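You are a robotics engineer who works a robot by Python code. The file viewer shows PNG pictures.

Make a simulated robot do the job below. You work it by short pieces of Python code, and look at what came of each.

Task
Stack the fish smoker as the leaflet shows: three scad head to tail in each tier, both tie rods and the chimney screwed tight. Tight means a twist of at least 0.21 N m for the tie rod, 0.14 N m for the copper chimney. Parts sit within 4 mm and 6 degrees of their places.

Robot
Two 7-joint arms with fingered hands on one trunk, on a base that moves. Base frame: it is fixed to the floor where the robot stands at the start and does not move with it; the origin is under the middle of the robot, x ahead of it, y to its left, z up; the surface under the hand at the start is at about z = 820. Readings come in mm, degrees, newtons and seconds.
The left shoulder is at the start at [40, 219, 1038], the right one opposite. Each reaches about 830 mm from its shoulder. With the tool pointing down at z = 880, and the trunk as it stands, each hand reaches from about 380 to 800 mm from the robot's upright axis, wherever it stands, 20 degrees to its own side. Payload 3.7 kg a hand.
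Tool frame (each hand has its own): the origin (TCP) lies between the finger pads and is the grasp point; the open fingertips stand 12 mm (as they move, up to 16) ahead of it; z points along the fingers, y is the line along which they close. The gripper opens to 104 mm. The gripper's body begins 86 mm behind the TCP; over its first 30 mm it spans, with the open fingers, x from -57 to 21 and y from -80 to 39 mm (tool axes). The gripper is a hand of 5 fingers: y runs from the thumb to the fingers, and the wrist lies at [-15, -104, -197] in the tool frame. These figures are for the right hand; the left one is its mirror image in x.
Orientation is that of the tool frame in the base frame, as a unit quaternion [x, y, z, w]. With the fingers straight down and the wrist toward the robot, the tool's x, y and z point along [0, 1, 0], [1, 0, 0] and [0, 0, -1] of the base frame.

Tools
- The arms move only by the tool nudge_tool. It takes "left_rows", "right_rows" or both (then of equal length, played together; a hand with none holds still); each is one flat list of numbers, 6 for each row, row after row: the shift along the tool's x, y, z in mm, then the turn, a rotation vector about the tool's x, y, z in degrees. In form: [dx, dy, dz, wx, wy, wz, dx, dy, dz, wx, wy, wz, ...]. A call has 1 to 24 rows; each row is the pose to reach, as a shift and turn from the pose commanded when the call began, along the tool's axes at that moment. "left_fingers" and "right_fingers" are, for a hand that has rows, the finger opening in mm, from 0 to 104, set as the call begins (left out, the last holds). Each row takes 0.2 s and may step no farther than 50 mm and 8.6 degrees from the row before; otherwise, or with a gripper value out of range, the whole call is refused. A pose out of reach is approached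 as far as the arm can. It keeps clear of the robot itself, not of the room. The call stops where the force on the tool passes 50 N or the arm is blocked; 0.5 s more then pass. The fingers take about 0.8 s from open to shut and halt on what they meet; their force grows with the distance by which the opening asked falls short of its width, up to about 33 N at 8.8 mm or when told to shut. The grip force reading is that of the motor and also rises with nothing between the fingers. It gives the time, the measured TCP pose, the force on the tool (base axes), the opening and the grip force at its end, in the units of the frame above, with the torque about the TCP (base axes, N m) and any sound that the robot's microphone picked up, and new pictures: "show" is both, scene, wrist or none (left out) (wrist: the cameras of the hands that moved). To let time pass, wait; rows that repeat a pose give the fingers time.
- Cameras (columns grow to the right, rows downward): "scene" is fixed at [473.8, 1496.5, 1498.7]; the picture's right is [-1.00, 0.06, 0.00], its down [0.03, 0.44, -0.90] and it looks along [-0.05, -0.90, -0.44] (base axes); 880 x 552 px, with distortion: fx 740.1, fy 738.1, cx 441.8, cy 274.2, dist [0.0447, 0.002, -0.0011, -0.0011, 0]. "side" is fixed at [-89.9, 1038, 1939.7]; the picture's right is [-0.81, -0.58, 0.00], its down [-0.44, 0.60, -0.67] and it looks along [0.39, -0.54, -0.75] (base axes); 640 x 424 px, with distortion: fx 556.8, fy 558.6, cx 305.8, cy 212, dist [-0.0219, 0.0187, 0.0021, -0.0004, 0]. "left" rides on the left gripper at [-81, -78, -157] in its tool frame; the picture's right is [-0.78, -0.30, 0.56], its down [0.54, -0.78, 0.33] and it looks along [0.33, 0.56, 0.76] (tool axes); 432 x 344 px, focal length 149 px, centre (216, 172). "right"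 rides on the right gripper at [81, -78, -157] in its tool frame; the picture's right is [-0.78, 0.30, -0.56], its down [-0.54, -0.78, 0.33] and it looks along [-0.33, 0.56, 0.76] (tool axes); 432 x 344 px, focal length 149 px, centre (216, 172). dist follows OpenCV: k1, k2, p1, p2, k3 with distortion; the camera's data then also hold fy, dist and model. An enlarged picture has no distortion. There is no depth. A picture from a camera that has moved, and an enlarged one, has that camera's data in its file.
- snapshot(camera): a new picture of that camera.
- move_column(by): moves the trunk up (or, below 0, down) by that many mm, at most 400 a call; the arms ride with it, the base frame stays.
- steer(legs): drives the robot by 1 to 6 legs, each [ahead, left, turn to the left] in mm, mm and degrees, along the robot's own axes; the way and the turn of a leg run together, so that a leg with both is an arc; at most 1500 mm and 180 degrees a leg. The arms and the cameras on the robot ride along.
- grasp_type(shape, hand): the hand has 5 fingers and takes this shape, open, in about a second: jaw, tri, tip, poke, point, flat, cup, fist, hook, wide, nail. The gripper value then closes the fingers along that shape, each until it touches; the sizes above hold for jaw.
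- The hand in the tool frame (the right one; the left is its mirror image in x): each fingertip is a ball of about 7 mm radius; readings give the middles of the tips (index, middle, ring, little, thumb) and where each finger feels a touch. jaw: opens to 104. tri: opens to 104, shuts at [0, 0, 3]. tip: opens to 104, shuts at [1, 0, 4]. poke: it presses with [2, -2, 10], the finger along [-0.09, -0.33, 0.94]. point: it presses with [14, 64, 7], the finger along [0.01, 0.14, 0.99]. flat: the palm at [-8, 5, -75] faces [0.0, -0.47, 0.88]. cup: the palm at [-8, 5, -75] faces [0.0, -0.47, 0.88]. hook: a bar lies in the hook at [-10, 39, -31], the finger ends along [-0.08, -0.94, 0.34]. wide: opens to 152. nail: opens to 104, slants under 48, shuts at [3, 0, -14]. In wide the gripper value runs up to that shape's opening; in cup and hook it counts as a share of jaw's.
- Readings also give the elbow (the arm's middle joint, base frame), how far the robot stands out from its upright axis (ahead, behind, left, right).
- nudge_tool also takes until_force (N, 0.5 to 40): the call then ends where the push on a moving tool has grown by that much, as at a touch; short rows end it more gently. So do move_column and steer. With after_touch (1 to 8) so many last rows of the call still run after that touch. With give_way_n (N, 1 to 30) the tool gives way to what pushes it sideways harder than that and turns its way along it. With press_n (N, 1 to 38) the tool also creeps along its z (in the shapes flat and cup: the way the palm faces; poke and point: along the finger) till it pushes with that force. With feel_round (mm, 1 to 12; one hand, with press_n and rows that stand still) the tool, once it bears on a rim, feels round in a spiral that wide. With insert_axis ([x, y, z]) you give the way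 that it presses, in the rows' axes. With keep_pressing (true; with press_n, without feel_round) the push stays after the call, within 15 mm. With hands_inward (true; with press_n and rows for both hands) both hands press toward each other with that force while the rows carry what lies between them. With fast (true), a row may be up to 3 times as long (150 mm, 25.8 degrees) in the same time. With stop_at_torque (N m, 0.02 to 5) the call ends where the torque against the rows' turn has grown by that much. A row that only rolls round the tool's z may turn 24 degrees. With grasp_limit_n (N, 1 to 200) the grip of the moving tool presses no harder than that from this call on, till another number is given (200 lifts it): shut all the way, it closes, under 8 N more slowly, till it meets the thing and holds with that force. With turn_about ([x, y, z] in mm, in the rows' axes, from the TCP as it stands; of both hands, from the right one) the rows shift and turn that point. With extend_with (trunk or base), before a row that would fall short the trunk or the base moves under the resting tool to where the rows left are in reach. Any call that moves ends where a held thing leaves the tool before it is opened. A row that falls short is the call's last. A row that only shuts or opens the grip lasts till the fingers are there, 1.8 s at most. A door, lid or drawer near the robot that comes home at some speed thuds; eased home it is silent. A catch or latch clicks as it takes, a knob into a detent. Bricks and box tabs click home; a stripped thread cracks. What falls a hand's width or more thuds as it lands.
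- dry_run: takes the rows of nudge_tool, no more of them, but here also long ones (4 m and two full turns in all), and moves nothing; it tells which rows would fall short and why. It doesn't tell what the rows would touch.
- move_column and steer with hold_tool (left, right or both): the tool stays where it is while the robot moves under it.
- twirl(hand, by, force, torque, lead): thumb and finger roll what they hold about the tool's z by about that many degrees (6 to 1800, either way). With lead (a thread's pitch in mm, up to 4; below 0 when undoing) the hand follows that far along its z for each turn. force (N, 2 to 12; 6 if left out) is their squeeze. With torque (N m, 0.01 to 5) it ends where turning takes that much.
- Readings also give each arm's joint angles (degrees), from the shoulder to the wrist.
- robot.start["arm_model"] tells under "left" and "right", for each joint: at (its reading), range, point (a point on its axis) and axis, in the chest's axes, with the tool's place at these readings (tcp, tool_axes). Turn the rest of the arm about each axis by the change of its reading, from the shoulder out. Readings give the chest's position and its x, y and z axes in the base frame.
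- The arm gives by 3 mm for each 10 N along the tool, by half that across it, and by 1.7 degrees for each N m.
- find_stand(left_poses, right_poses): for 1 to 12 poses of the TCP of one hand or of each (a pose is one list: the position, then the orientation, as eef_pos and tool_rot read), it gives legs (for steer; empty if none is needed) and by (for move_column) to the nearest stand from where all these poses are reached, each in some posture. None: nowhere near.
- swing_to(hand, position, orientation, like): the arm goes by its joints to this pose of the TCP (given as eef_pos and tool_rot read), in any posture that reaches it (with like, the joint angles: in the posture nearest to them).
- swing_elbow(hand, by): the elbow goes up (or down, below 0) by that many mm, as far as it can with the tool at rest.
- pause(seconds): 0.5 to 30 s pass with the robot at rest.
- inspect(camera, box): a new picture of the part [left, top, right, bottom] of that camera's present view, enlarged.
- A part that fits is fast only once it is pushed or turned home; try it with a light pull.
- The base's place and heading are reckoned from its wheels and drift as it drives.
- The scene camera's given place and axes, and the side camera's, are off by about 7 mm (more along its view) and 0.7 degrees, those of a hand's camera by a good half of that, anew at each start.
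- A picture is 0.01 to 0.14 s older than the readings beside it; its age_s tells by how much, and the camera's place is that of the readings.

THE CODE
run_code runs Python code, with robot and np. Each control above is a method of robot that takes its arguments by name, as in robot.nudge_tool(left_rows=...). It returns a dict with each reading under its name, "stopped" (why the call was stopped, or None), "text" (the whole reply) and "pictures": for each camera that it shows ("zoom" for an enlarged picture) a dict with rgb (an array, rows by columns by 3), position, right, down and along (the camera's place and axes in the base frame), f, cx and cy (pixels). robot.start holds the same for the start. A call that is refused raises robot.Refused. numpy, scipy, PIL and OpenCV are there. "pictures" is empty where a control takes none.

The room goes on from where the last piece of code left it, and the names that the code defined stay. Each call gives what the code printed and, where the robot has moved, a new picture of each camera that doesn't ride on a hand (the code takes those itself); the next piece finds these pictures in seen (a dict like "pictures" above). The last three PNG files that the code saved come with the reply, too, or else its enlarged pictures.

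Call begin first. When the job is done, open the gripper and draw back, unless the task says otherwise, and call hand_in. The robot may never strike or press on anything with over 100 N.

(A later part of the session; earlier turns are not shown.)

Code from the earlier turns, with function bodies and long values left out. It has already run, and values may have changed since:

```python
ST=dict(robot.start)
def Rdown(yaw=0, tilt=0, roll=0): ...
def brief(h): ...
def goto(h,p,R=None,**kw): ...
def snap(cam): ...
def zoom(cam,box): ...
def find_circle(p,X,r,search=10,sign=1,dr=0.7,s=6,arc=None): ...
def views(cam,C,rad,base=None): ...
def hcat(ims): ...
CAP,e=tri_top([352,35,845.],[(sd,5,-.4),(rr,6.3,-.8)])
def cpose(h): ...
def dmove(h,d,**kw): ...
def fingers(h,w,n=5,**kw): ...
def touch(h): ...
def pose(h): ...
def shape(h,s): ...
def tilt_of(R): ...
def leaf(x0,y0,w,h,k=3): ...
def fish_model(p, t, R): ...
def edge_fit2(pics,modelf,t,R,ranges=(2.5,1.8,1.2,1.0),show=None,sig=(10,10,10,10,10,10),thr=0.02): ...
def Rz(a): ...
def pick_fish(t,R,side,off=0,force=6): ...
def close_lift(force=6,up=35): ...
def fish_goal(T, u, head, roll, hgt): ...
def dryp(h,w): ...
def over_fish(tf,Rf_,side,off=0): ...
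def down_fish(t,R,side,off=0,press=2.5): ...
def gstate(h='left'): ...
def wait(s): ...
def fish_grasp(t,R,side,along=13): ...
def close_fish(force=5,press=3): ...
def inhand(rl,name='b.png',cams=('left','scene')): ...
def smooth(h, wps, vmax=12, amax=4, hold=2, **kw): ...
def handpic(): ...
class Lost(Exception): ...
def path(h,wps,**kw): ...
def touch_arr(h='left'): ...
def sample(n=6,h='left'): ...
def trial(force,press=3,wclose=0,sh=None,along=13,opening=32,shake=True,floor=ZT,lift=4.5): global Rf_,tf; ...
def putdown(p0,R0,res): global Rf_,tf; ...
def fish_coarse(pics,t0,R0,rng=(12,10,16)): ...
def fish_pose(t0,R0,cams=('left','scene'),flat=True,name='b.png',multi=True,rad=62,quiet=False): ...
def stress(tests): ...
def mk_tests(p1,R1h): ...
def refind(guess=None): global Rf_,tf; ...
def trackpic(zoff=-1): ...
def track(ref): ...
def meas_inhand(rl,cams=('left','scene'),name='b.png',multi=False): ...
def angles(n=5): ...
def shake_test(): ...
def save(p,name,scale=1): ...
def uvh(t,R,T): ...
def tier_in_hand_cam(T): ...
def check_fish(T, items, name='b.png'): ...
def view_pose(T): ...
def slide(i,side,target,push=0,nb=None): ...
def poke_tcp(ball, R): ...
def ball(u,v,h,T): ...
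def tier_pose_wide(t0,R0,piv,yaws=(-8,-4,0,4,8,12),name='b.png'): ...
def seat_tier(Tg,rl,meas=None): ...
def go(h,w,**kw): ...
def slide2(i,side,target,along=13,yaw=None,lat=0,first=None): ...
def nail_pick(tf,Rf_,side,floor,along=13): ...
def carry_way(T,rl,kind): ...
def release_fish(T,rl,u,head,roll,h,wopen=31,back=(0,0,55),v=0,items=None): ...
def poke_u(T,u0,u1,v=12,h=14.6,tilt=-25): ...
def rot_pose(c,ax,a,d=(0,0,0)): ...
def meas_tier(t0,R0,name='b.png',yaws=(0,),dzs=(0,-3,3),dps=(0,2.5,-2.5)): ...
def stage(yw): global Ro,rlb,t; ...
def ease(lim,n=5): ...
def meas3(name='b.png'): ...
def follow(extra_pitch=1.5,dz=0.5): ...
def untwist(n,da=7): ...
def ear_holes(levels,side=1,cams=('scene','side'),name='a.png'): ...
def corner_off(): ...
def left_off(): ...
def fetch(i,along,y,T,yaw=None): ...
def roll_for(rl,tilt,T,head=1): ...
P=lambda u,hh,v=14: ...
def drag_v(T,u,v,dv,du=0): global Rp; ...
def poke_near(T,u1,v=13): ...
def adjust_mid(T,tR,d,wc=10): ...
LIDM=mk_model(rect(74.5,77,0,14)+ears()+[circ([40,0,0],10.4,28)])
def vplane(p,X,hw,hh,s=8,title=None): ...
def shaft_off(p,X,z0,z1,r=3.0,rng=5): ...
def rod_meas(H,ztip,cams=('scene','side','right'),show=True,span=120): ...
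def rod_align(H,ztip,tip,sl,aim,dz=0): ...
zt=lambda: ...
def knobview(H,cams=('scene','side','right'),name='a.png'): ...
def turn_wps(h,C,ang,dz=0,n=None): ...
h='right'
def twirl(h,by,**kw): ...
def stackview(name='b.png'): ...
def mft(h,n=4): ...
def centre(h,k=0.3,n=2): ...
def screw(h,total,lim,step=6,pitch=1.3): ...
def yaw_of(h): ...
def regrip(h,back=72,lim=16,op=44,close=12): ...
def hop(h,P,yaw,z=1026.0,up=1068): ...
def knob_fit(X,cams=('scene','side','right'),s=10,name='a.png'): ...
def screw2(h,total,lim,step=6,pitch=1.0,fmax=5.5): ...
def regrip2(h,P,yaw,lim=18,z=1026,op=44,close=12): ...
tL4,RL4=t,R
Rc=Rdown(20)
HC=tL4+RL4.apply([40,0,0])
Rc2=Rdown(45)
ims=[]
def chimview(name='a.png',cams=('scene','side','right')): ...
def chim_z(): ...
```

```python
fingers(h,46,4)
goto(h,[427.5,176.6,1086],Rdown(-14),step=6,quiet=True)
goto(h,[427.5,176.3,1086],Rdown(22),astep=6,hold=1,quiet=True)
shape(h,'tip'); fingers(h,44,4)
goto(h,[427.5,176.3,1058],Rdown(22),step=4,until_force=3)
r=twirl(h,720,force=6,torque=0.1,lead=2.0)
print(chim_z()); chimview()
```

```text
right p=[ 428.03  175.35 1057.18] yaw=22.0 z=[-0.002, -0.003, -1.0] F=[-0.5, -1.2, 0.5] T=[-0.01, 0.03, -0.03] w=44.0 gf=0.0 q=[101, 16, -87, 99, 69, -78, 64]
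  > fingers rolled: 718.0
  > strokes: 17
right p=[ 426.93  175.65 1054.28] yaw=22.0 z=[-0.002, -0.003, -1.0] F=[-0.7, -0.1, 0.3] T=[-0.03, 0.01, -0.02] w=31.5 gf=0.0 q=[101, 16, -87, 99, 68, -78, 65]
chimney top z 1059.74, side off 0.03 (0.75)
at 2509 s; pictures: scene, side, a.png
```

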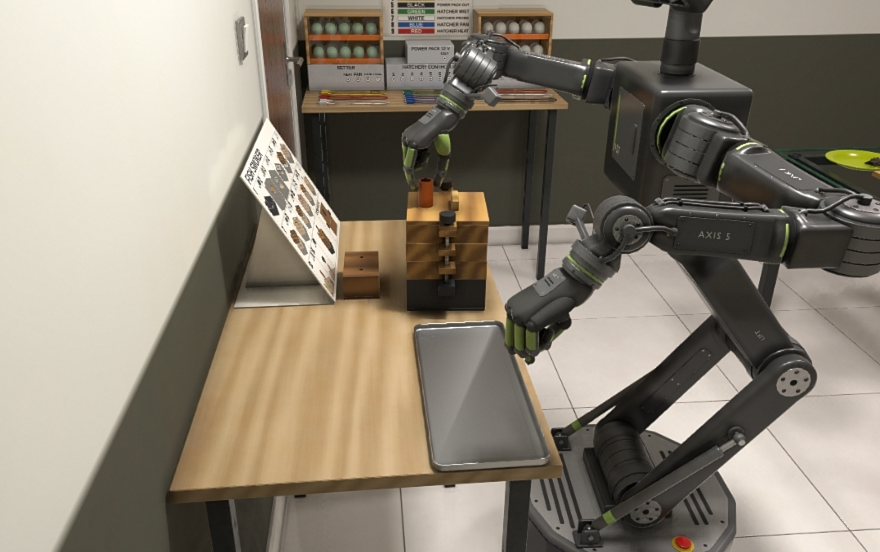

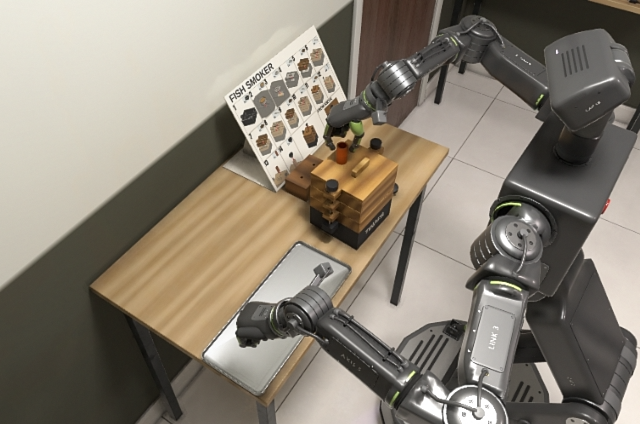

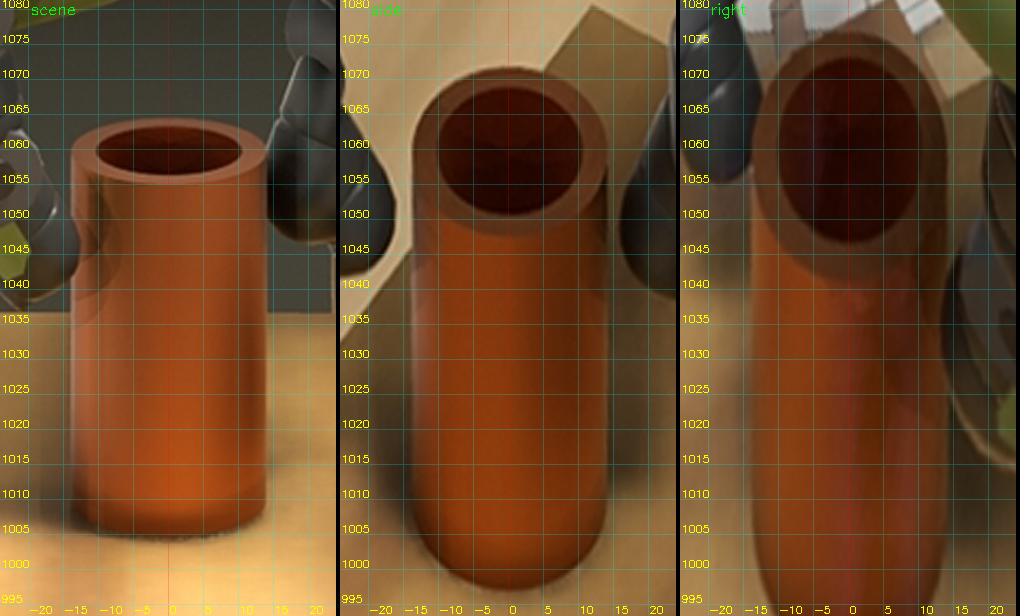

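```python
fingers(h,46,3)
goto(h,[427.5,176.3,1082],Rdown(22),step=6,quiet=True)
goto(h,[427.5,176.3,1082],Rdown(58),astep=6,hold=1,quiet=True)
shape(h,'tri'); fingers(h,44,4)
goto(h,[427.5,176.3,1052],Rdown(58),step=4,until_force=3)
fingers(h,10,7,grasp_limit_n=16); print(gstate(h),brief(h)); print(mft(h,3))
print(screw2(h,66,0.19,pitch=2,fmax=4.5))
print(chim_z()); chimview()
```

```text
right p=[ 427.02  177.65 1050.78] yaw=58.2 z=[-0.001, -0.002, -1.0] F=[0.4, -0.7, -0.2] T=[-0.01, 0.03, -0.03] w=43.3 gf=0.0 q=[94, 20, -80, 94, 84, -65, 17]
t=2520.7 w=22.1 gf=15.9 [10.3, 15.8, 2.4] [0.3, -18.1, 3.1] ['right_touch: [[5.5, 11.6, 2.8], [-6.6, 13.9, 3.0], -, -, [0.4, -13.4, 2.5]]'] right p=[ 426.23  175.64 1049.98] yaw=58.0 z=[0.001, -0.002, -1.0] F=[-1.5, -3.1, -0.5] T=[-0.03, 0.0, 0.0] w=22.1 gf=15.9 q=[94, 20, -80, 94, 84, -65, 17]
(array([-1.37, -2.57, -0.17]), array([-0.01,  0.01,  0.02]))
yaw 52.0 F [-1.2 -2.7  0.2] T [-0.03  0.01  0.04] w 22.2 gf 15.9 [10.3, 15.8, 2.4] [0.3, -18.1, 3.1] FL [-0.3, -0.3, 1.0]
yaw 46.0 F [-1.3 -2.6  0.6] T [0.01 0.   0.03] w 21.0 gf 15.8 [9.0, 15.8, 2.6] [-1.2, -18.1, 3.0] FL [0.2, 0.6, 0.2]
yaw 40.0 F [-1.  -1.2  0.2] T [-0.01  0.01  0.01] w 21.5 gf 11.4 [8.9, 15.5, 3.0] [0.2, -18.8, 2.6] FL [0.6, 0.0, -0.2]
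yaw 34.3 F [-1.2 -0.5 -0.2] T [-0.02  0.02  0.03] w 20.8 gf 10.9 [8.1, 15.7, 3.2] [0.2, -18.8, 2.6] FL [-0.6, 0.3, -0.5]
yaw 28.3 F [-3.  -0.8  0.2] T [-0.01  0.04  0.04] w 21.4 gf 16.3 [8.0, 14.4, 3.2] [-0.1, -18.6, 3.1] FL [-0.5, -0.2, -0.7]
yaw 21.8 F [-2.3 -0.6  0.8] T [-0.01 -0.01  0.01] w 19.8 gf 15.6 [8.5, 14.9, 3.1] [0.1, -18.4, 2.9] FL [0.4, -0.4, -0.6]
yaw 16.2 F [-1.  -0.6 -0. ] T [0.  0.  0.1] w 19.1 gf 16.2 [8.5, 14.9, 3.1] [-1.0, -17.7, 3.3] FL [-0.2, 0.5, 0.8]
yaw 10.2 F [ 0.2  0.7 -0.2] T [0.   0.   0.14] w 18.5 gf 16.3 [8.9, 15.3, 2.1] [-0.8, -18.0, 3.4] FL [0.0, 0.5, -0.1]
yaw 4.5 F [ 0.   0.8 -0.6] T [-0.01 -0.01  0.18] w 18.4 gf 16.0 [7.7, 15.0, 3.0] [-0.4, -18.0, 3.3] FL [0.9, 0.7, 0.6]
yaw -1.7 F [ 0.8  4.  -0.1] T [0.01 0.02 0.1 ] w 19.1 gf 15.9 [7.5, 15.0, 2.7] [3.6, -17.4, 3.7] FL [1.0, 0.0, 0.5]
side
chimney top z 1059.49, side off 0.02 (0.64)
at 2541 s; pictures: scene, side, a.png
```

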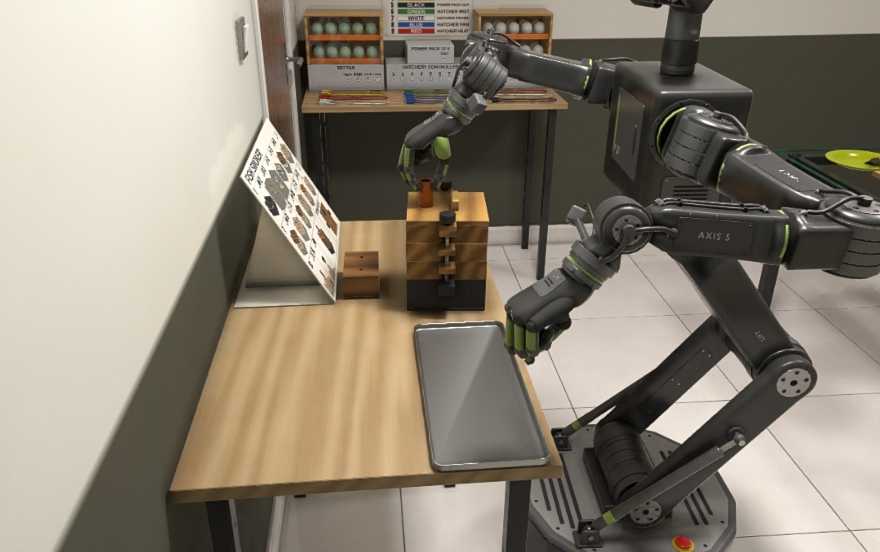

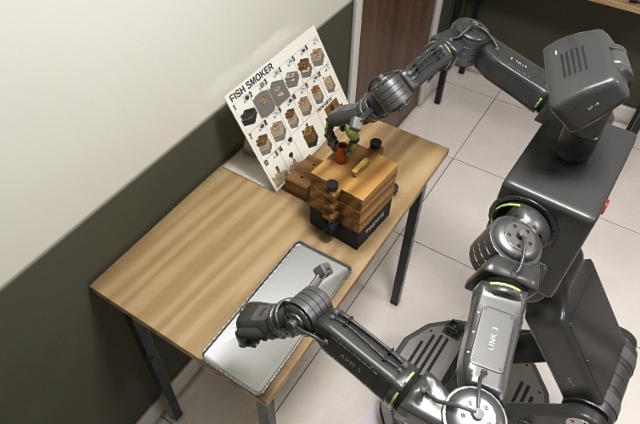

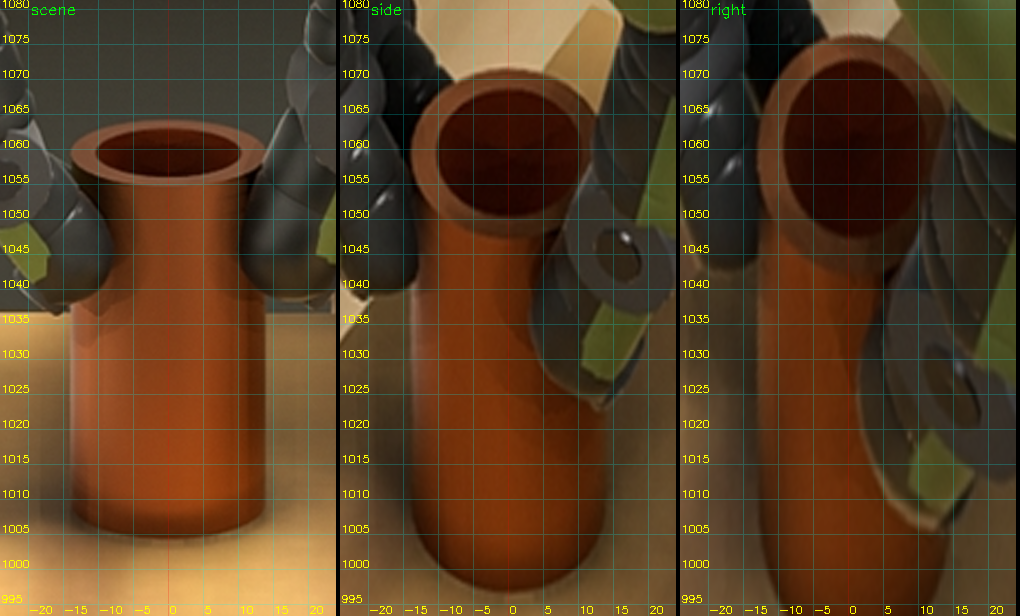

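```python
fingers(h,44,4)
goto(h,[427.0,175.8,1052],Rdown(45),astep=6,hold=2,quiet=True)
def touches(h,n=6):
    import json
    A=[];F=[]
    for i in range(n):
        wait(0.5); t=touch(h)
        if t:
            v=json.loads(t[0].split(':',1)[1].replace(', -,',', null,').replace(', -,',', null,').replace('[-,','[null,').replace(', -]',', null]'))
            if all(v[k] for k in (0,1,4)): A.append([v[0],v[1],v[4]])
        F.append(ST[h+'_wrist_force'])
    return (np.mean(A,0) if A else None), pose(h)[1].inv().apply(np.mean(F,0))
fingers(h,8,7,grasp_limit_n=18); print(gstate(h),brief(h))
A,Ft=touches(h); print(A.round(1),'F tool',Ft.round(1),ST[h+'_fingertips'])
print(chim_z())
```

```text
t=2549.1 w=17.5 gf=18.2 [8.8, 15.1, 3.6] [-0.5, -17.9, 3.6] ['right_touch: [[5.9, 12.6, 3.8], [-6.7, 12.5, 3.9], -, -, [-0.8, -13.1, 3.3]]'] right p=[ 424.72  176.94 1051.78] yaw=44.6 z=[-0.0, 0.004, -1.0] F=[-2.0, 0.1, -0.9] T=[-0.01, 0.01, 0.08] w=17.5 gf=18.2 q=[96, 20, -83, 98, 76, -68, 37]
[[  6.1  11.6   3.9]
 [ -6.7  13.2   3.8]
 [ -0.3 -13.2   2.8]] F tool [ 1.2 -0.3 -0.2] [[9.3, 15.2, 3.5], [-10.3, 17.0, 3.6], [-26.0, -3.5, -66.8], [-37.1, -5.2, -69.9], [-0.5, -17.9, 3.6]]
chimney top z 1059.51, side off 0.10 (0.80)
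at 2552 s; pictures: scene, side, 3994_zoom.png
```

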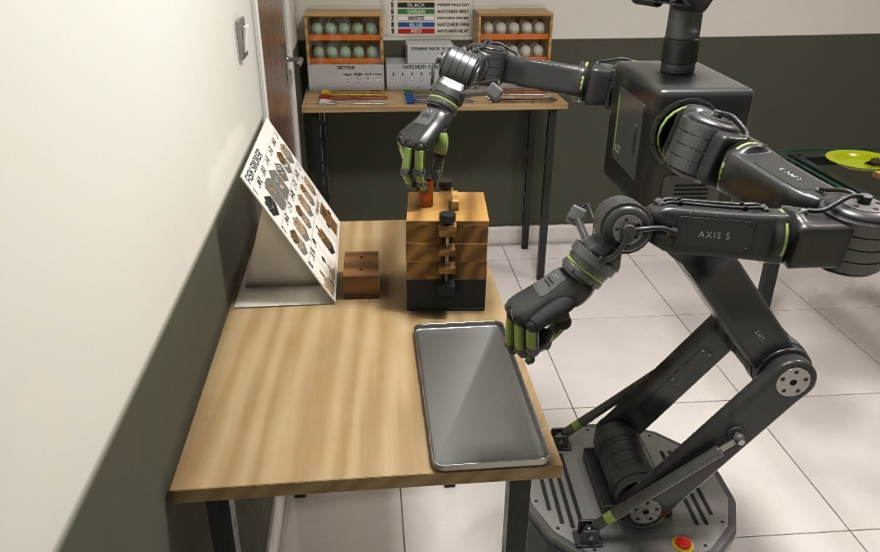

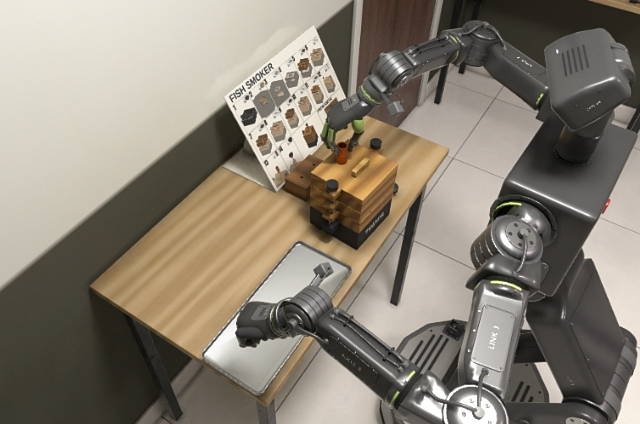

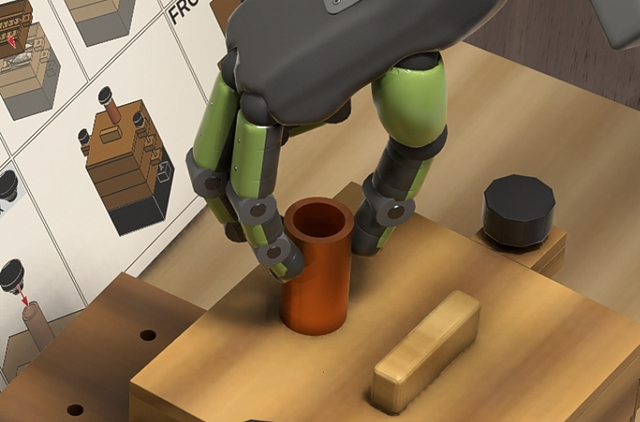

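```python
fingers(h,40,4)
p0,R0=cpose(h); goto(h,p0+R0.apply([-2.2,0.2,0]),R0,hold=3,quiet=True)
fingers(h,8,7,grasp_limit_n=18)
A,Ft=touches(h,5); print(A.round(1),'F tool',Ft.round(1),ST[h+'_fingertips'],brief(h))
if abs(A[0,1]-A[1,1])<1.2 and np.linalg.norm(Ft)<4:
    print(screw2(h,30,0.22,step=3,pitch=0.5,fmax=4.5)); print(mft(h,4))
print(chim_z())
```

```text
[[  6.2  13.    3.6]
 [ -6.1  11.8   4.3]
 [  0.  -13.    3.1]] F tool [-0.3 -0.   0.1] [[9.2, 15.7, 3.6], [-9.9, 15.8, 3.7], [-25.5, -4.7, -65.0], [-37.2, -5.1, -70.1], [-0.2, -17.7, 2.0]] right p=[ 429.03  175.05 1051.78] yaw=44.7 z=[0.002, 0.004, -1.0] F=[0.0, -0.5, -0.6] T=[0.0, -0.02, -0.03] w=19.0 gf=18.7 q=[96, 20, -83, 97, 76, -68, 36]
yaw 42.0 F [-0.4  2.3 -0.6] T [ 0.   -0.04  0.1 ] w 19.1 gf 18.2 [9.2, 15.7, 3.6] [-1.9, -18.1, 2.6] FL [0.4, -0.2, -0.4]
yaw 39.0 F [0.1 2.8 0. ] T [ 0.04 -0.02  0.12] w 18.3 gf 17.1 [10.4, 15.8, 3.5] [-0.8, -17.6, 2.9] FL [0.3, 0.3, -0.5]
yaw 36.2 F [ 0.2  2.  -0.1] T [ 0.03 -0.03  0.2 ] w 18.5 gf 17.6 [8.5, 16.1, 3.9] [-1.1, -17.8, 2.1] FL [-0.3, 0.4, 0.0]
yaw 33.0 F [-0.2 -0.6 -0.1] T [ 0.01 -0.01  0.23] w 18.2 gf 18.5 [8.5, 16.1, 3.9] [-1.1, -17.8, 2.1] FL [-0.1, 0.0, 0.7]
torque
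(array([-0.45, -1.25, -0.02]), array([0.04, 0.  , 0.22]))
chimney top z 1059.54, side off 0.05 (0.76)
at 2569 s; pictures: scene, side, 4021_zoom.png
```

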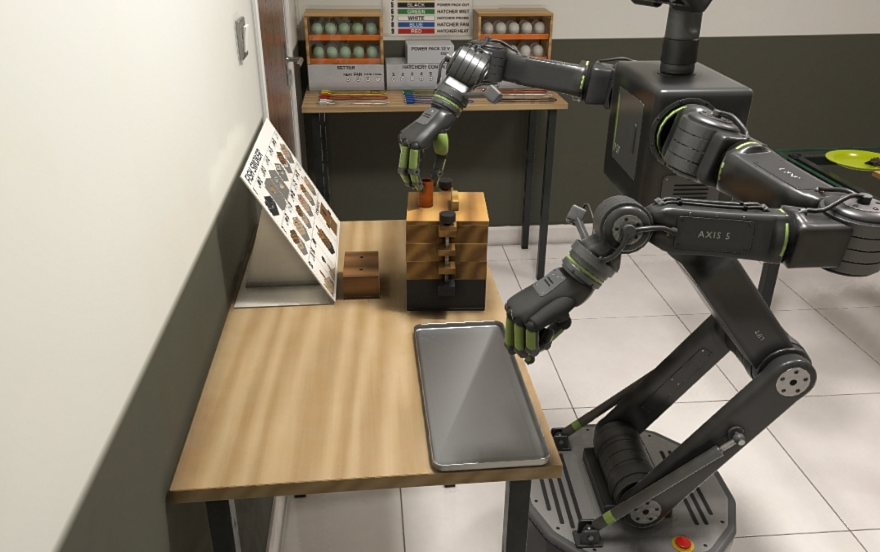

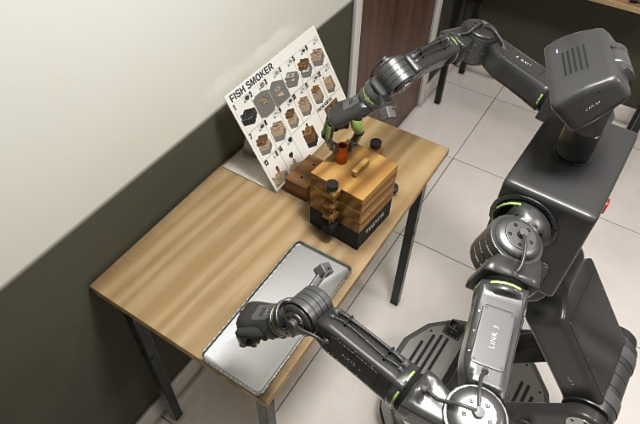

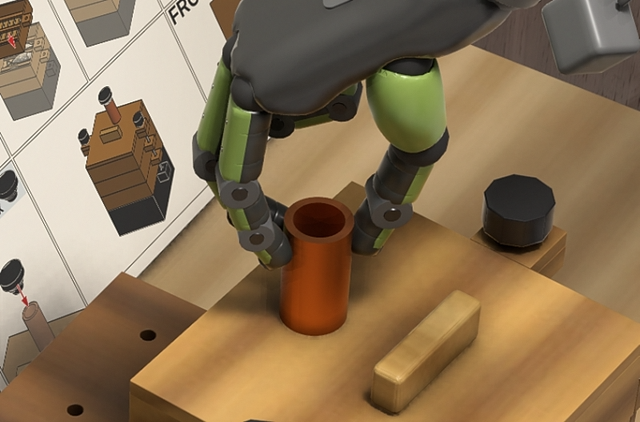

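```python
path(h,turn_wps(h,cpose(h)[0],8,n=2),quiet=True,hold=1)
fingers(h,50,4)
dmove(h,[0,0,30],step=6,quiet=True)
print(chim_z())
Rk=Rdown(3)
go(h,[([420,150,1115],cpose(h)[1]),([370,20,1115],Rdown(10)),([CAP[0],CAP[1]-25,1040],Rk),([CAP[0],CAP[1]-25,930],Rk)],vmax=14)
Xc=np.array(CAP); p=views('right',Xc+[0,0,-10],40)[1]
Y,rr_,sc,vis=find_circle(p,Xc,20,5,0,0.8,s=6); print(Y,rr_,sc)
save(hcat([vis,vplane(p,Xc+[0,0,-8],35,32,6,'right')]),'a.png'); save(snap('right')['rgb'],'b.png')
print(np.round(np.abs(np.array([m[0] if isinstance(m,(tuple,list)) else m for m in LIDM],float)).max(0),1) if True else '')
```

```text
chimney top z 1059.53, side off 0.04 (0.85)
right p=[351.23   3.58 930.78] yaw=3.0 z=[-0.001, -0.001, -1.0] F=[-0.2, -0.5, 0.4] T=[0.0, 0.03, 0.03] w=50.0 gf=0.1 q=[89, 44, -97, 133, 47, -83, 90]
[352.3   28.9  843.93] 19.953041773507078 0.8620065981944054
[[ 74.5  67.8   0. ]
 [ 74.5  57.3   0. ]
 [ 74.5  46.9   0. ]
 [ 74.5  36.5   0. ]
 [ 74.5  26.1   0. ]
 [ 74.5  15.6   0. ]
 [ 74.5   5.2   0. ]
 [ 74.5   5.2   0. ]
 [ 74.5  15.6   0. ]
 [ 74.5  26.1   0. ]
 [ 74.5  36.5   0. ]
 [ 74.5  46.9   0. ]
 [ 74.5  57.3   0. ]
 [ 74.5  67.8   0. ]
 [ 74.5  67.8   0. ]
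 [ 74.5  57.3   0. ]
 [ 74.5  46.9   0. ]
 [ 74.5  36.5   0. ]
 [ 74.5  26.1   0. ]
 [ 74.5  15.6   0. ]
 [ 74.5   5.2   0. ]
 [ 74.5   5.2   0. ]
 [ 74.5  15.6   0. ]
 [ 74.5  26.1   0. ]
 [ 74.5  36.5   0. ]
 [ 74.5  46.9   0. ]
 [ 74.5  57.3   0. ]
 [ 74.5  67.8   0. ]
 [ 65.6  77.    0. ]
 [ 55.5  77.    0. ]
 [ 45.4  77.    0. ]
 [ 35.3  77.    0. ]
 [ 25.2  77.    0. ]
 [ 15.1  77.    0. ]
 [  5.   77.    0. ]
 [  5.   77.    0. ]
 [ 15.1  77.    0. ]
 [ 25.2  77.    0. ]
 [ 35.3  77.    0. ]
 [ 45.4  77.    0. ]
 [ 55.5  77.    0. ]
 [ 65.6  77.    0. ]
 [ 65.6  77.    0. ]
 [ 55.5  77.    0. ]
 [ 45.4  77.    0. ]
 [ 35.3  77.    0. ]
 [ 25.2  77.    0. ]
 [ 15.1  77.    0. ]
 [  5.   77.    0. ]
 [  5.   77.    0. ]
 [ 15.1  77.    0. ]
 [ 25.2  77.    0. ]
 [ 35.3  77.    0. ]
 [ 45.4  77.    0. ]
 [ 55.5  77.    0. ]
 [ 65.6  77.    0. ]
 [  4.5  92.    0. ]
 [  4.3  93.4   0. ]
 [  3.6  94.6   0. ]
 [  2.6  95.6   0. ]
 [  1.4  96.3   0. ]
 [  1.   96.5   0. ]
 [  1.4  96.3   0. ]
 [  2.6  95.6   0. ]
 [  3.6  94.6   0. ]
 [  4.3  93.4   0. ]
 [  4.5  92.    0. ]
 [  4.3  90.6   0. ]
 [  3.6  89.4   0. ]
 [  2.6  88.4   0. ]
 [  1.4  87.7   0. ]
 [  1.   87.5   0. ]
 [  1.4  87.7   0. ]
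 [  2.6  88.4   0. ]
 [  3.6  89.4   0. ]
 [  4.3  90.6   0. ]
 [ 15.   78.8   0. ]
 [ 15.   84.1   0. ]
 [ 15.   89.4   0. ]
 [ 15.   94.6   0. ]
 [ 15.   99.9   0. ]
 [ 15.  105.2   0. ]
 [ 15.   78.8   0. ]
 [ 15.   84.1   0. ]
 [ 15.   89.4   0. ]
 [ 15.   94.6   0. ]
 [ 15.   99.9   0. ]
 [ 15.  105.2   0. ]
 [ 13.2 107.    0. ]
 [  7.9 107.    0. ]
 [  2.6 107.    0. ]
 [  2.6 107.    0. ]
 [  7.9 107.    0. ]
 [ 13.2 107.    0. ]
 [  4.5  92.    0. ]
 [  4.3  90.6   0. ]
 [  3.6  89.4   0. ]
 [  2.6  88.4   0. ]
 [  1.4  87.7   0. ]
 [  1.   87.5   0. ]
 [  1.4  87.7   0. ]
 [  2.6  88.4   0. ]
 [  3.6  89.4   0. ]
 [  4.3  90.6   0. ]
 [  4.5  92.    0. ]
 [  4.3  93.4   0. ]
 [  3.6  94.6   0. ]
 [  2.6  95.6   0. ]
 [  1.4  96.3   0. ]
 [  1.   96.5   0. ]
 [  1.4  96.3   0. ]
 [  2.6  95.6   0. ]
 [  3.6  94.6   0. ]
 [  4.3  93.4   0. ]
 [ 15.   78.8   0. ]
 [ 15.   84.1   0. ]
 [ 15.   89.4   0. ]
 [ 15.   94.6   0. ]
 [ 15.   99.9   0. ]
 [ 15.  105.2   0. ]
 [ 15.   78.8   0. ]
 [ 15.   84.1   0. ]
 [ 15.   89.4   0. ]
 [ 15.   94.6   0. ]
 [ 15.   99.9   0. ]
 [ 15.  105.2   0. ]
 [ 13.2 107.    0. ]
 [  7.9 107.    0. ]
 [  2.6 107.    0. ]
 [  2.6 107.    0. ]
 [  7.9 107.    0. ]
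 [ 13.2 107.    0. ]
 [ 50.4   1.    0. ]
 [ 50.1   2.3   0. ]
 [ 49.4   4.5   0. ]
 [ 48.1   6.5   0. ]
 [ 46.5   8.1   0. ]
 [ 44.5   9.4   0. ]
 [ 42.3  10.1   0. ]
 [ 40.   10.4   0. ]
 [ 37.7  10.1   0. ]
 [ 35.5   9.4   0. ]
 [ 33.5   8.1   0. ]
 [ 31.9   6.5   0. ]
 [ 30.6   4.5   0. ]
 [ 29.9   2.3   0. ]
 [ 29.6   1.    0. ]
 [ 29.9   2.3   0. ]
 [ 30.6   4.5   0. ]
 [ 31.9   6.5   0. ]
 [ 33.5   8.1   0. ]
 [ 35.5   9.4   0. ]
 [ 37.7  10.1   0. ]
 [ 40.   10.4   0. ]
 [ 42.3  10.1   0. ]
 [ 44.5   9.4   0. ]
 [ 46.5   8.1   0. ]
 [ 48.1   6.5   0. ]
 [ 49.4   4.5   0. ]
 [ 50.1   2.3   0. ]]
at 2581 s; pictures: scene, side, a.png, b.png
```

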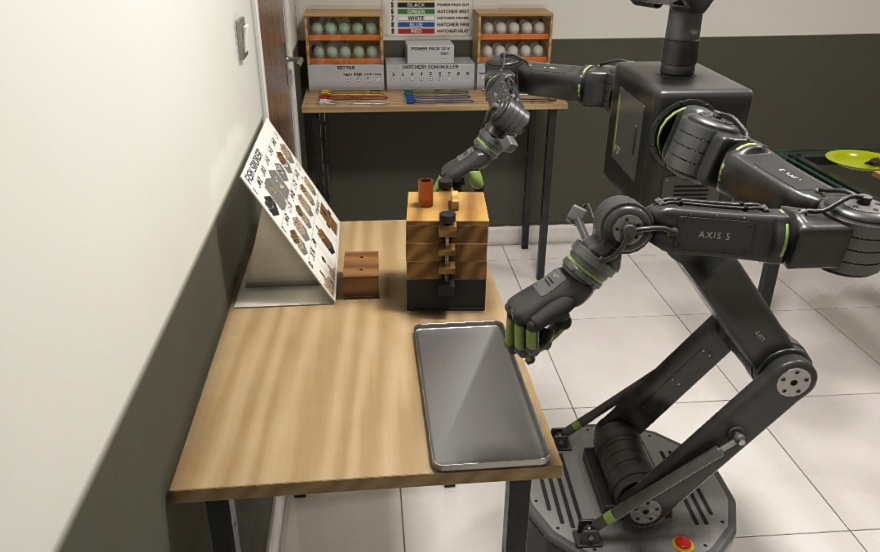

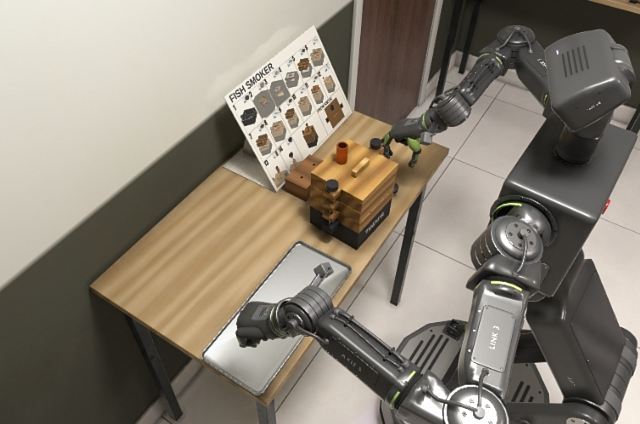

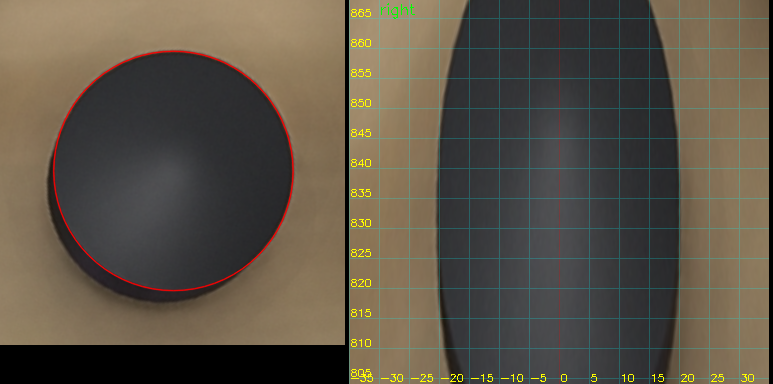

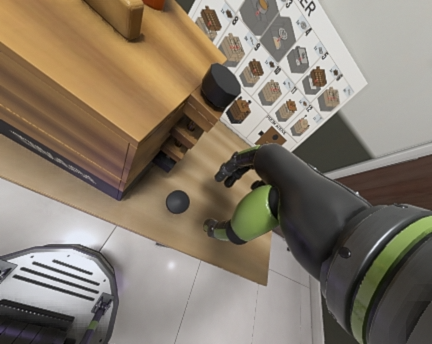

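```python
Rk=Rdown(8)
fingers(h,54,2)
w=[([351.2,20,890],Rk),([351.2,28.3,868],Rk),([351.2,28.3,843.7],Rk)]
print(dryp(h,w))
r=path(h,w[:2],step=5,until_force=3)
save(snap('right')['rgb'],'b.png')
p=views('right',Xc,35)[1]; Y,rr_,sc,vis=find_circle(p,Xc,20,5,0,0.8,s=6); print(Y,rr_,sc)
save(zoom('side',[350,90,470,210])['rgb'],'a.png')
```

```text
every row is in reach
right p=[350.64  28.48 869.08] yaw=7.4 z=[0.0, -0.003, -1.0] F=[-1.1, -0.1, 0.4] T=[-0.02, 0.02, 0.0] w=53.2 gf=0.0 q=[82, 40, -103, 128, 36, -78, 91]
[353.43  28.25 843.93] 20.0602056871294 0.8596339586359119
at 2585 s; pictures: scene, side, b.png, a.png
```

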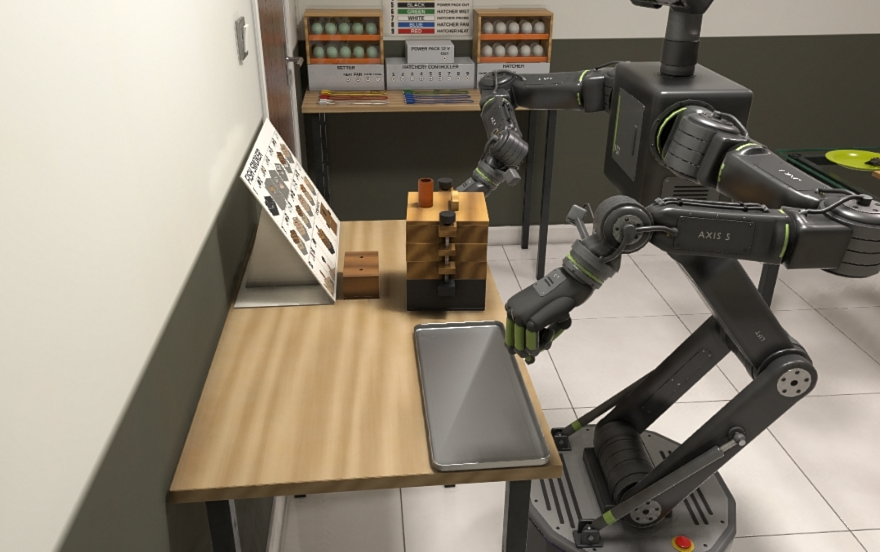

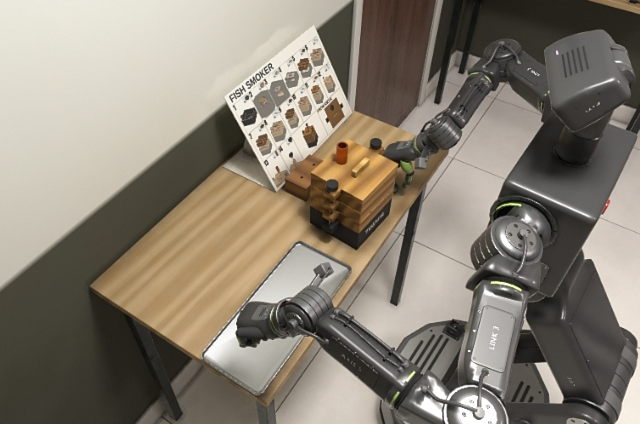

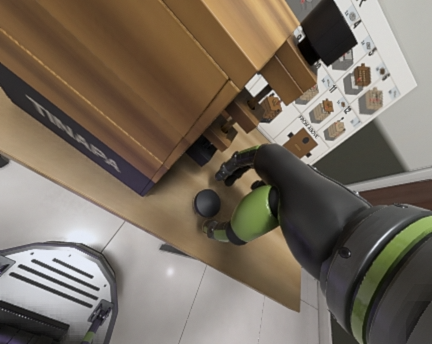

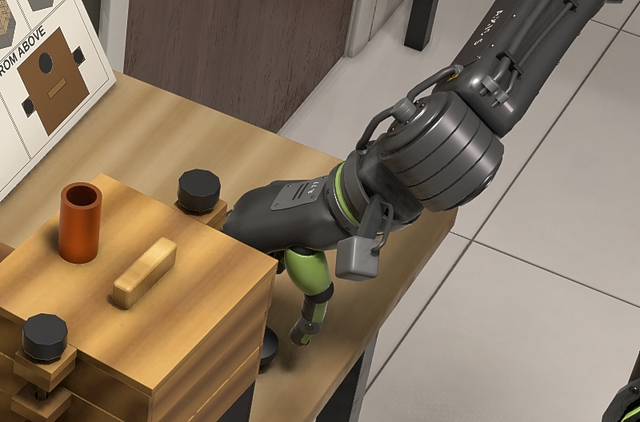

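```python
r=goto(h,[351.8,28.3,843.5],Rk,step=4,until_force=3)
if not r['stopped']:
    fingers(h,47,3); fingers(h,26,7,grasp_limit_n=6); print(gstate(h),brief(h))
    dmove(h,[0,-2,18],step=4,hold=1); print(gstate(h))
ims=[]
for c in ('side','right'):
    X=pose(h)[0]+[0,0,-10]; p=views(c,X,45)[1]; ims.append(vplane(p,X,40,40,5,c))
save(hcat(ims),'a.png')
```

```text
right p=[351.94  27.78 842.28] yaw=8.1 z=[0.0, -0.006, -1.0] F=[-0.3, -0.2, -0.7] T=[-0.01, 0.02, 0.02] w=53.2 gf=0.1 q=[78, 40, -104, 126, 32, -76, 91]
t=2590.4 w=33.2 gf=5.8 [8.6, 23.0, 3.1] [-0.1, -24.4, 3.0] ['right_touch: [[6.7, 18.9, 4.5], [-7.4, 18.0, 3.8], -, -, [0.0, -19.0, 3.5]]'] right p=[351.94  27.98 842.58] yaw=8.1 z=[0.003, -0.005, -1.0] F=[-0.5, 0.2, -0.3] T=[-0.01, 0.02, -0.01] w=33.2 gf=5.8 q=[78, 40, -104, 126, 32, -76, 91]
right p=[351.84  28.38 860.08] yaw=8.1 z=[0.003, -0.005, -1.0] F=[-0.1, 0.1, -0.7] T=[0.0, -0.04, 0.02] w=33.7 gf=5.8 q=[81, 40, -104, 128, 34, -77, 90]
t=2591.7 w=33.7 gf=5.8 [8.6, 23.0, 3.1] [-0.1, -24.4, 3.0] ['right_touch: [[7.6, 19.2, 3.7], [-7.3, 17.5, 3.7], -, -, [-0.1, -19.2, 3.0]]']
at 2592 s; pictures: scene, side, a.png
```

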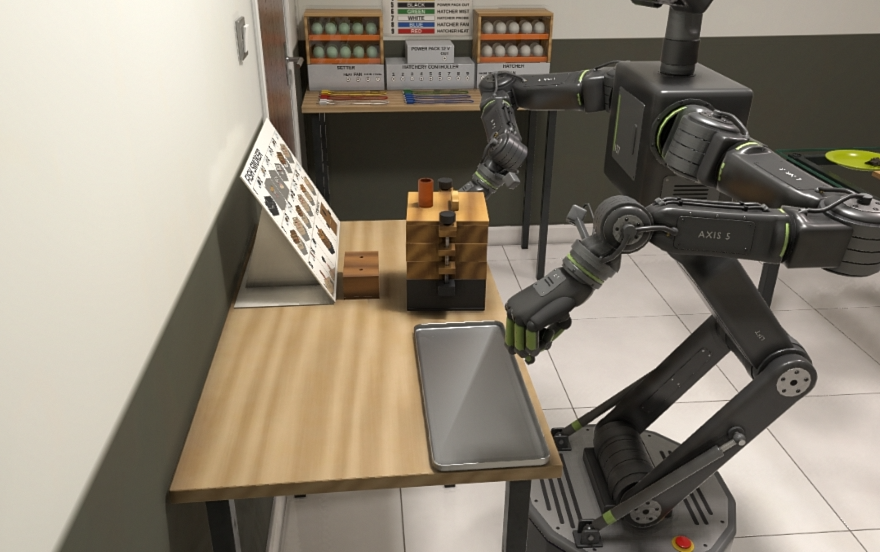

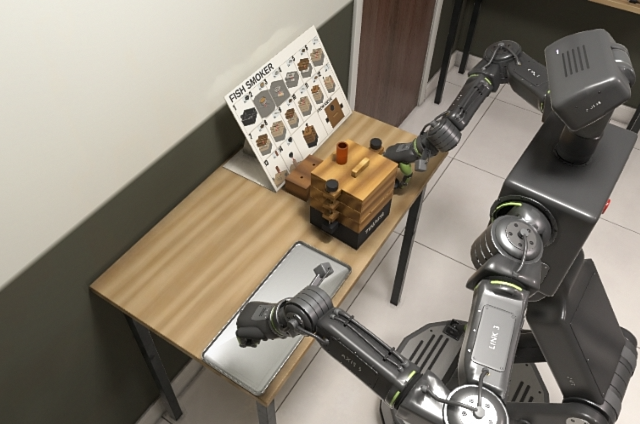

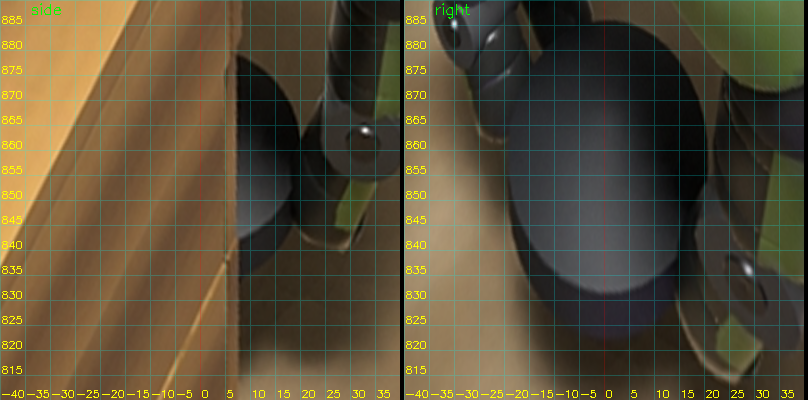

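```python
Rk2=Rdown(8)
go(h,[([351,5,900],Rk),([351,5,1115],Rk),([HC[0]-0.6,HC[1]-0.8,1115],Rk2),([HC[0]-0.6,HC[1]-0.8,1090],Rk2)],vmax=14); print(gstate(h))
def capview(z=1075,name='a.png',cams=('scene','side','right')):
    ims=[]
    for c in cams:
        X=np.array([HC[0],HC[1],z]); p=views(c,X,40)[1]; ims.append(vplane(p,X,28,32,8,c))
    save(hcat(ims),name)
capview()
```

```text
right p=[ 429.13  175.05 1091.88] yaw=8.1 z=[-0.002, 0.004, -1.0] F=[0.2, 0.6, 0.0] T=[0.0, 0.03, 0.0] w=35.7 gf=6.0 q=[108, 12, -88, 96, 72, -85, 77]
t=2600.3 w=35.7 gf=6.0 [8.5, 23.7, 4.0] [0.3, -24.7, 2.0] ['right_touch: [[5.7, 19.1, 4.1], [-6.8, 18.1, 4.4], -, -, [-0.3, -19.1, 1.1]]']
at 2600 s; pictures: scene, side, a.png
```

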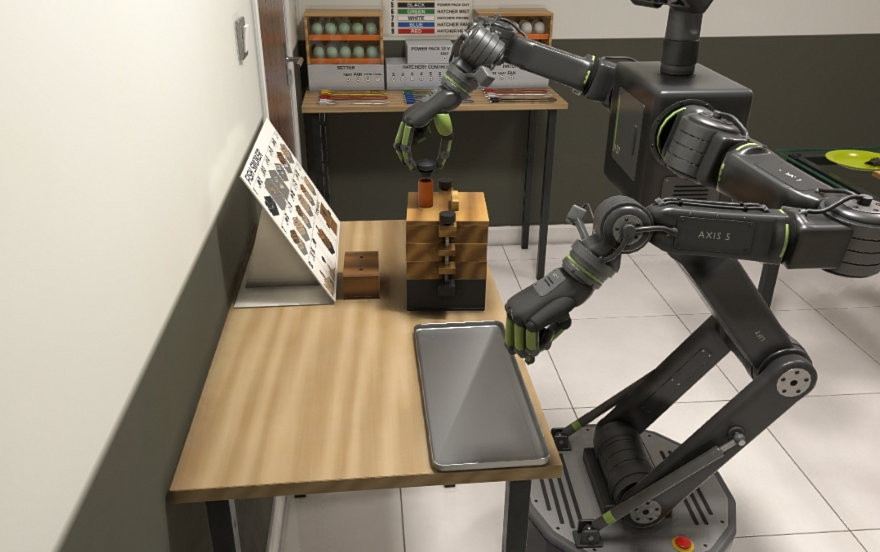

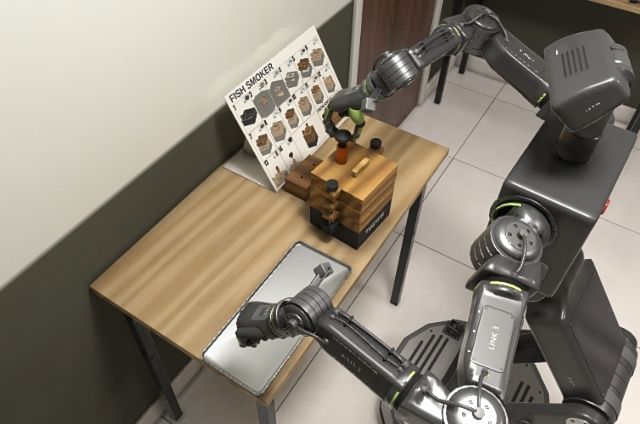

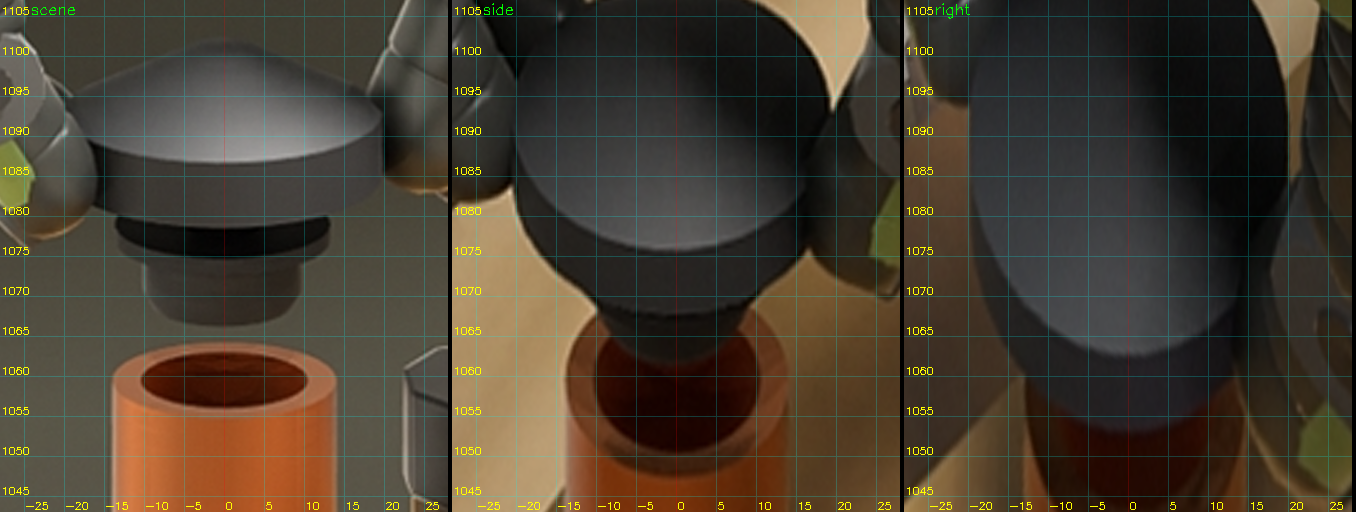

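```python
r=path(h,[(cpose(h)[0]+[-0.2,0,-7],None)],step=2,until_force=2.5)
r=dmove(h,[0,0,-14],step=0.8,until_force=2.5); print(gstate(h))
wait(0.5); print(brief(h))
capview(1065)
```

```text
right p=[ 428.73  175.15 1084.58] yaw=8.1 z=[-0.002, 0.004, -1.0] F=[-1.5, -0.6, -0.8] T=[0.02, 0.01, -0.02] w=34.6 gf=5.8 q=[107, 12, -88, 96, 71, -85, 78]
  > heard: snap
  > stopped in row 17 (right hand): the force on the tool changed by as much as was asked; the commanded pose now lies on the row's line, as far along as the tool got
STOPPED: stopped in row 17 (right hand): the force on the tool changed by as much as was asked; the commanded pose now lies on the row's line, as far along as the tool got
right p=[ 427.63  174.75 1074.78] yaw=8.1 z=[-0.002, 0.004, -1.0] F=[-0.1, -0.5, 1.3] T=[0.0, -0.03, 0.0] w=32.9 gf=6.6 q=[106, 12, -89, 97, 70, -84, 78]
t=2605.3 w=32.9 gf=6.6 [8.4, 24.2, 4.0] [0.0, -25.7, 3.3] ['right_touch: [[7.2, 19.2, 4.5], [-6.7, 20.0, 4.3], -, -, [-0.2, -19.4, 3.1]]']
right p=[ 427.63  174.85 1074.78] yaw=8.1 z=[-0.002, 0.004, -1.0] F=[-0.3, -0.8, 2.2] T=[0.0, -0.06, -0.01] w=32.9 gf=5.5 q=[106, 12, -89, 97, 70, -84, 78]
at 2606 s; pictures: scene, side, a.png
```

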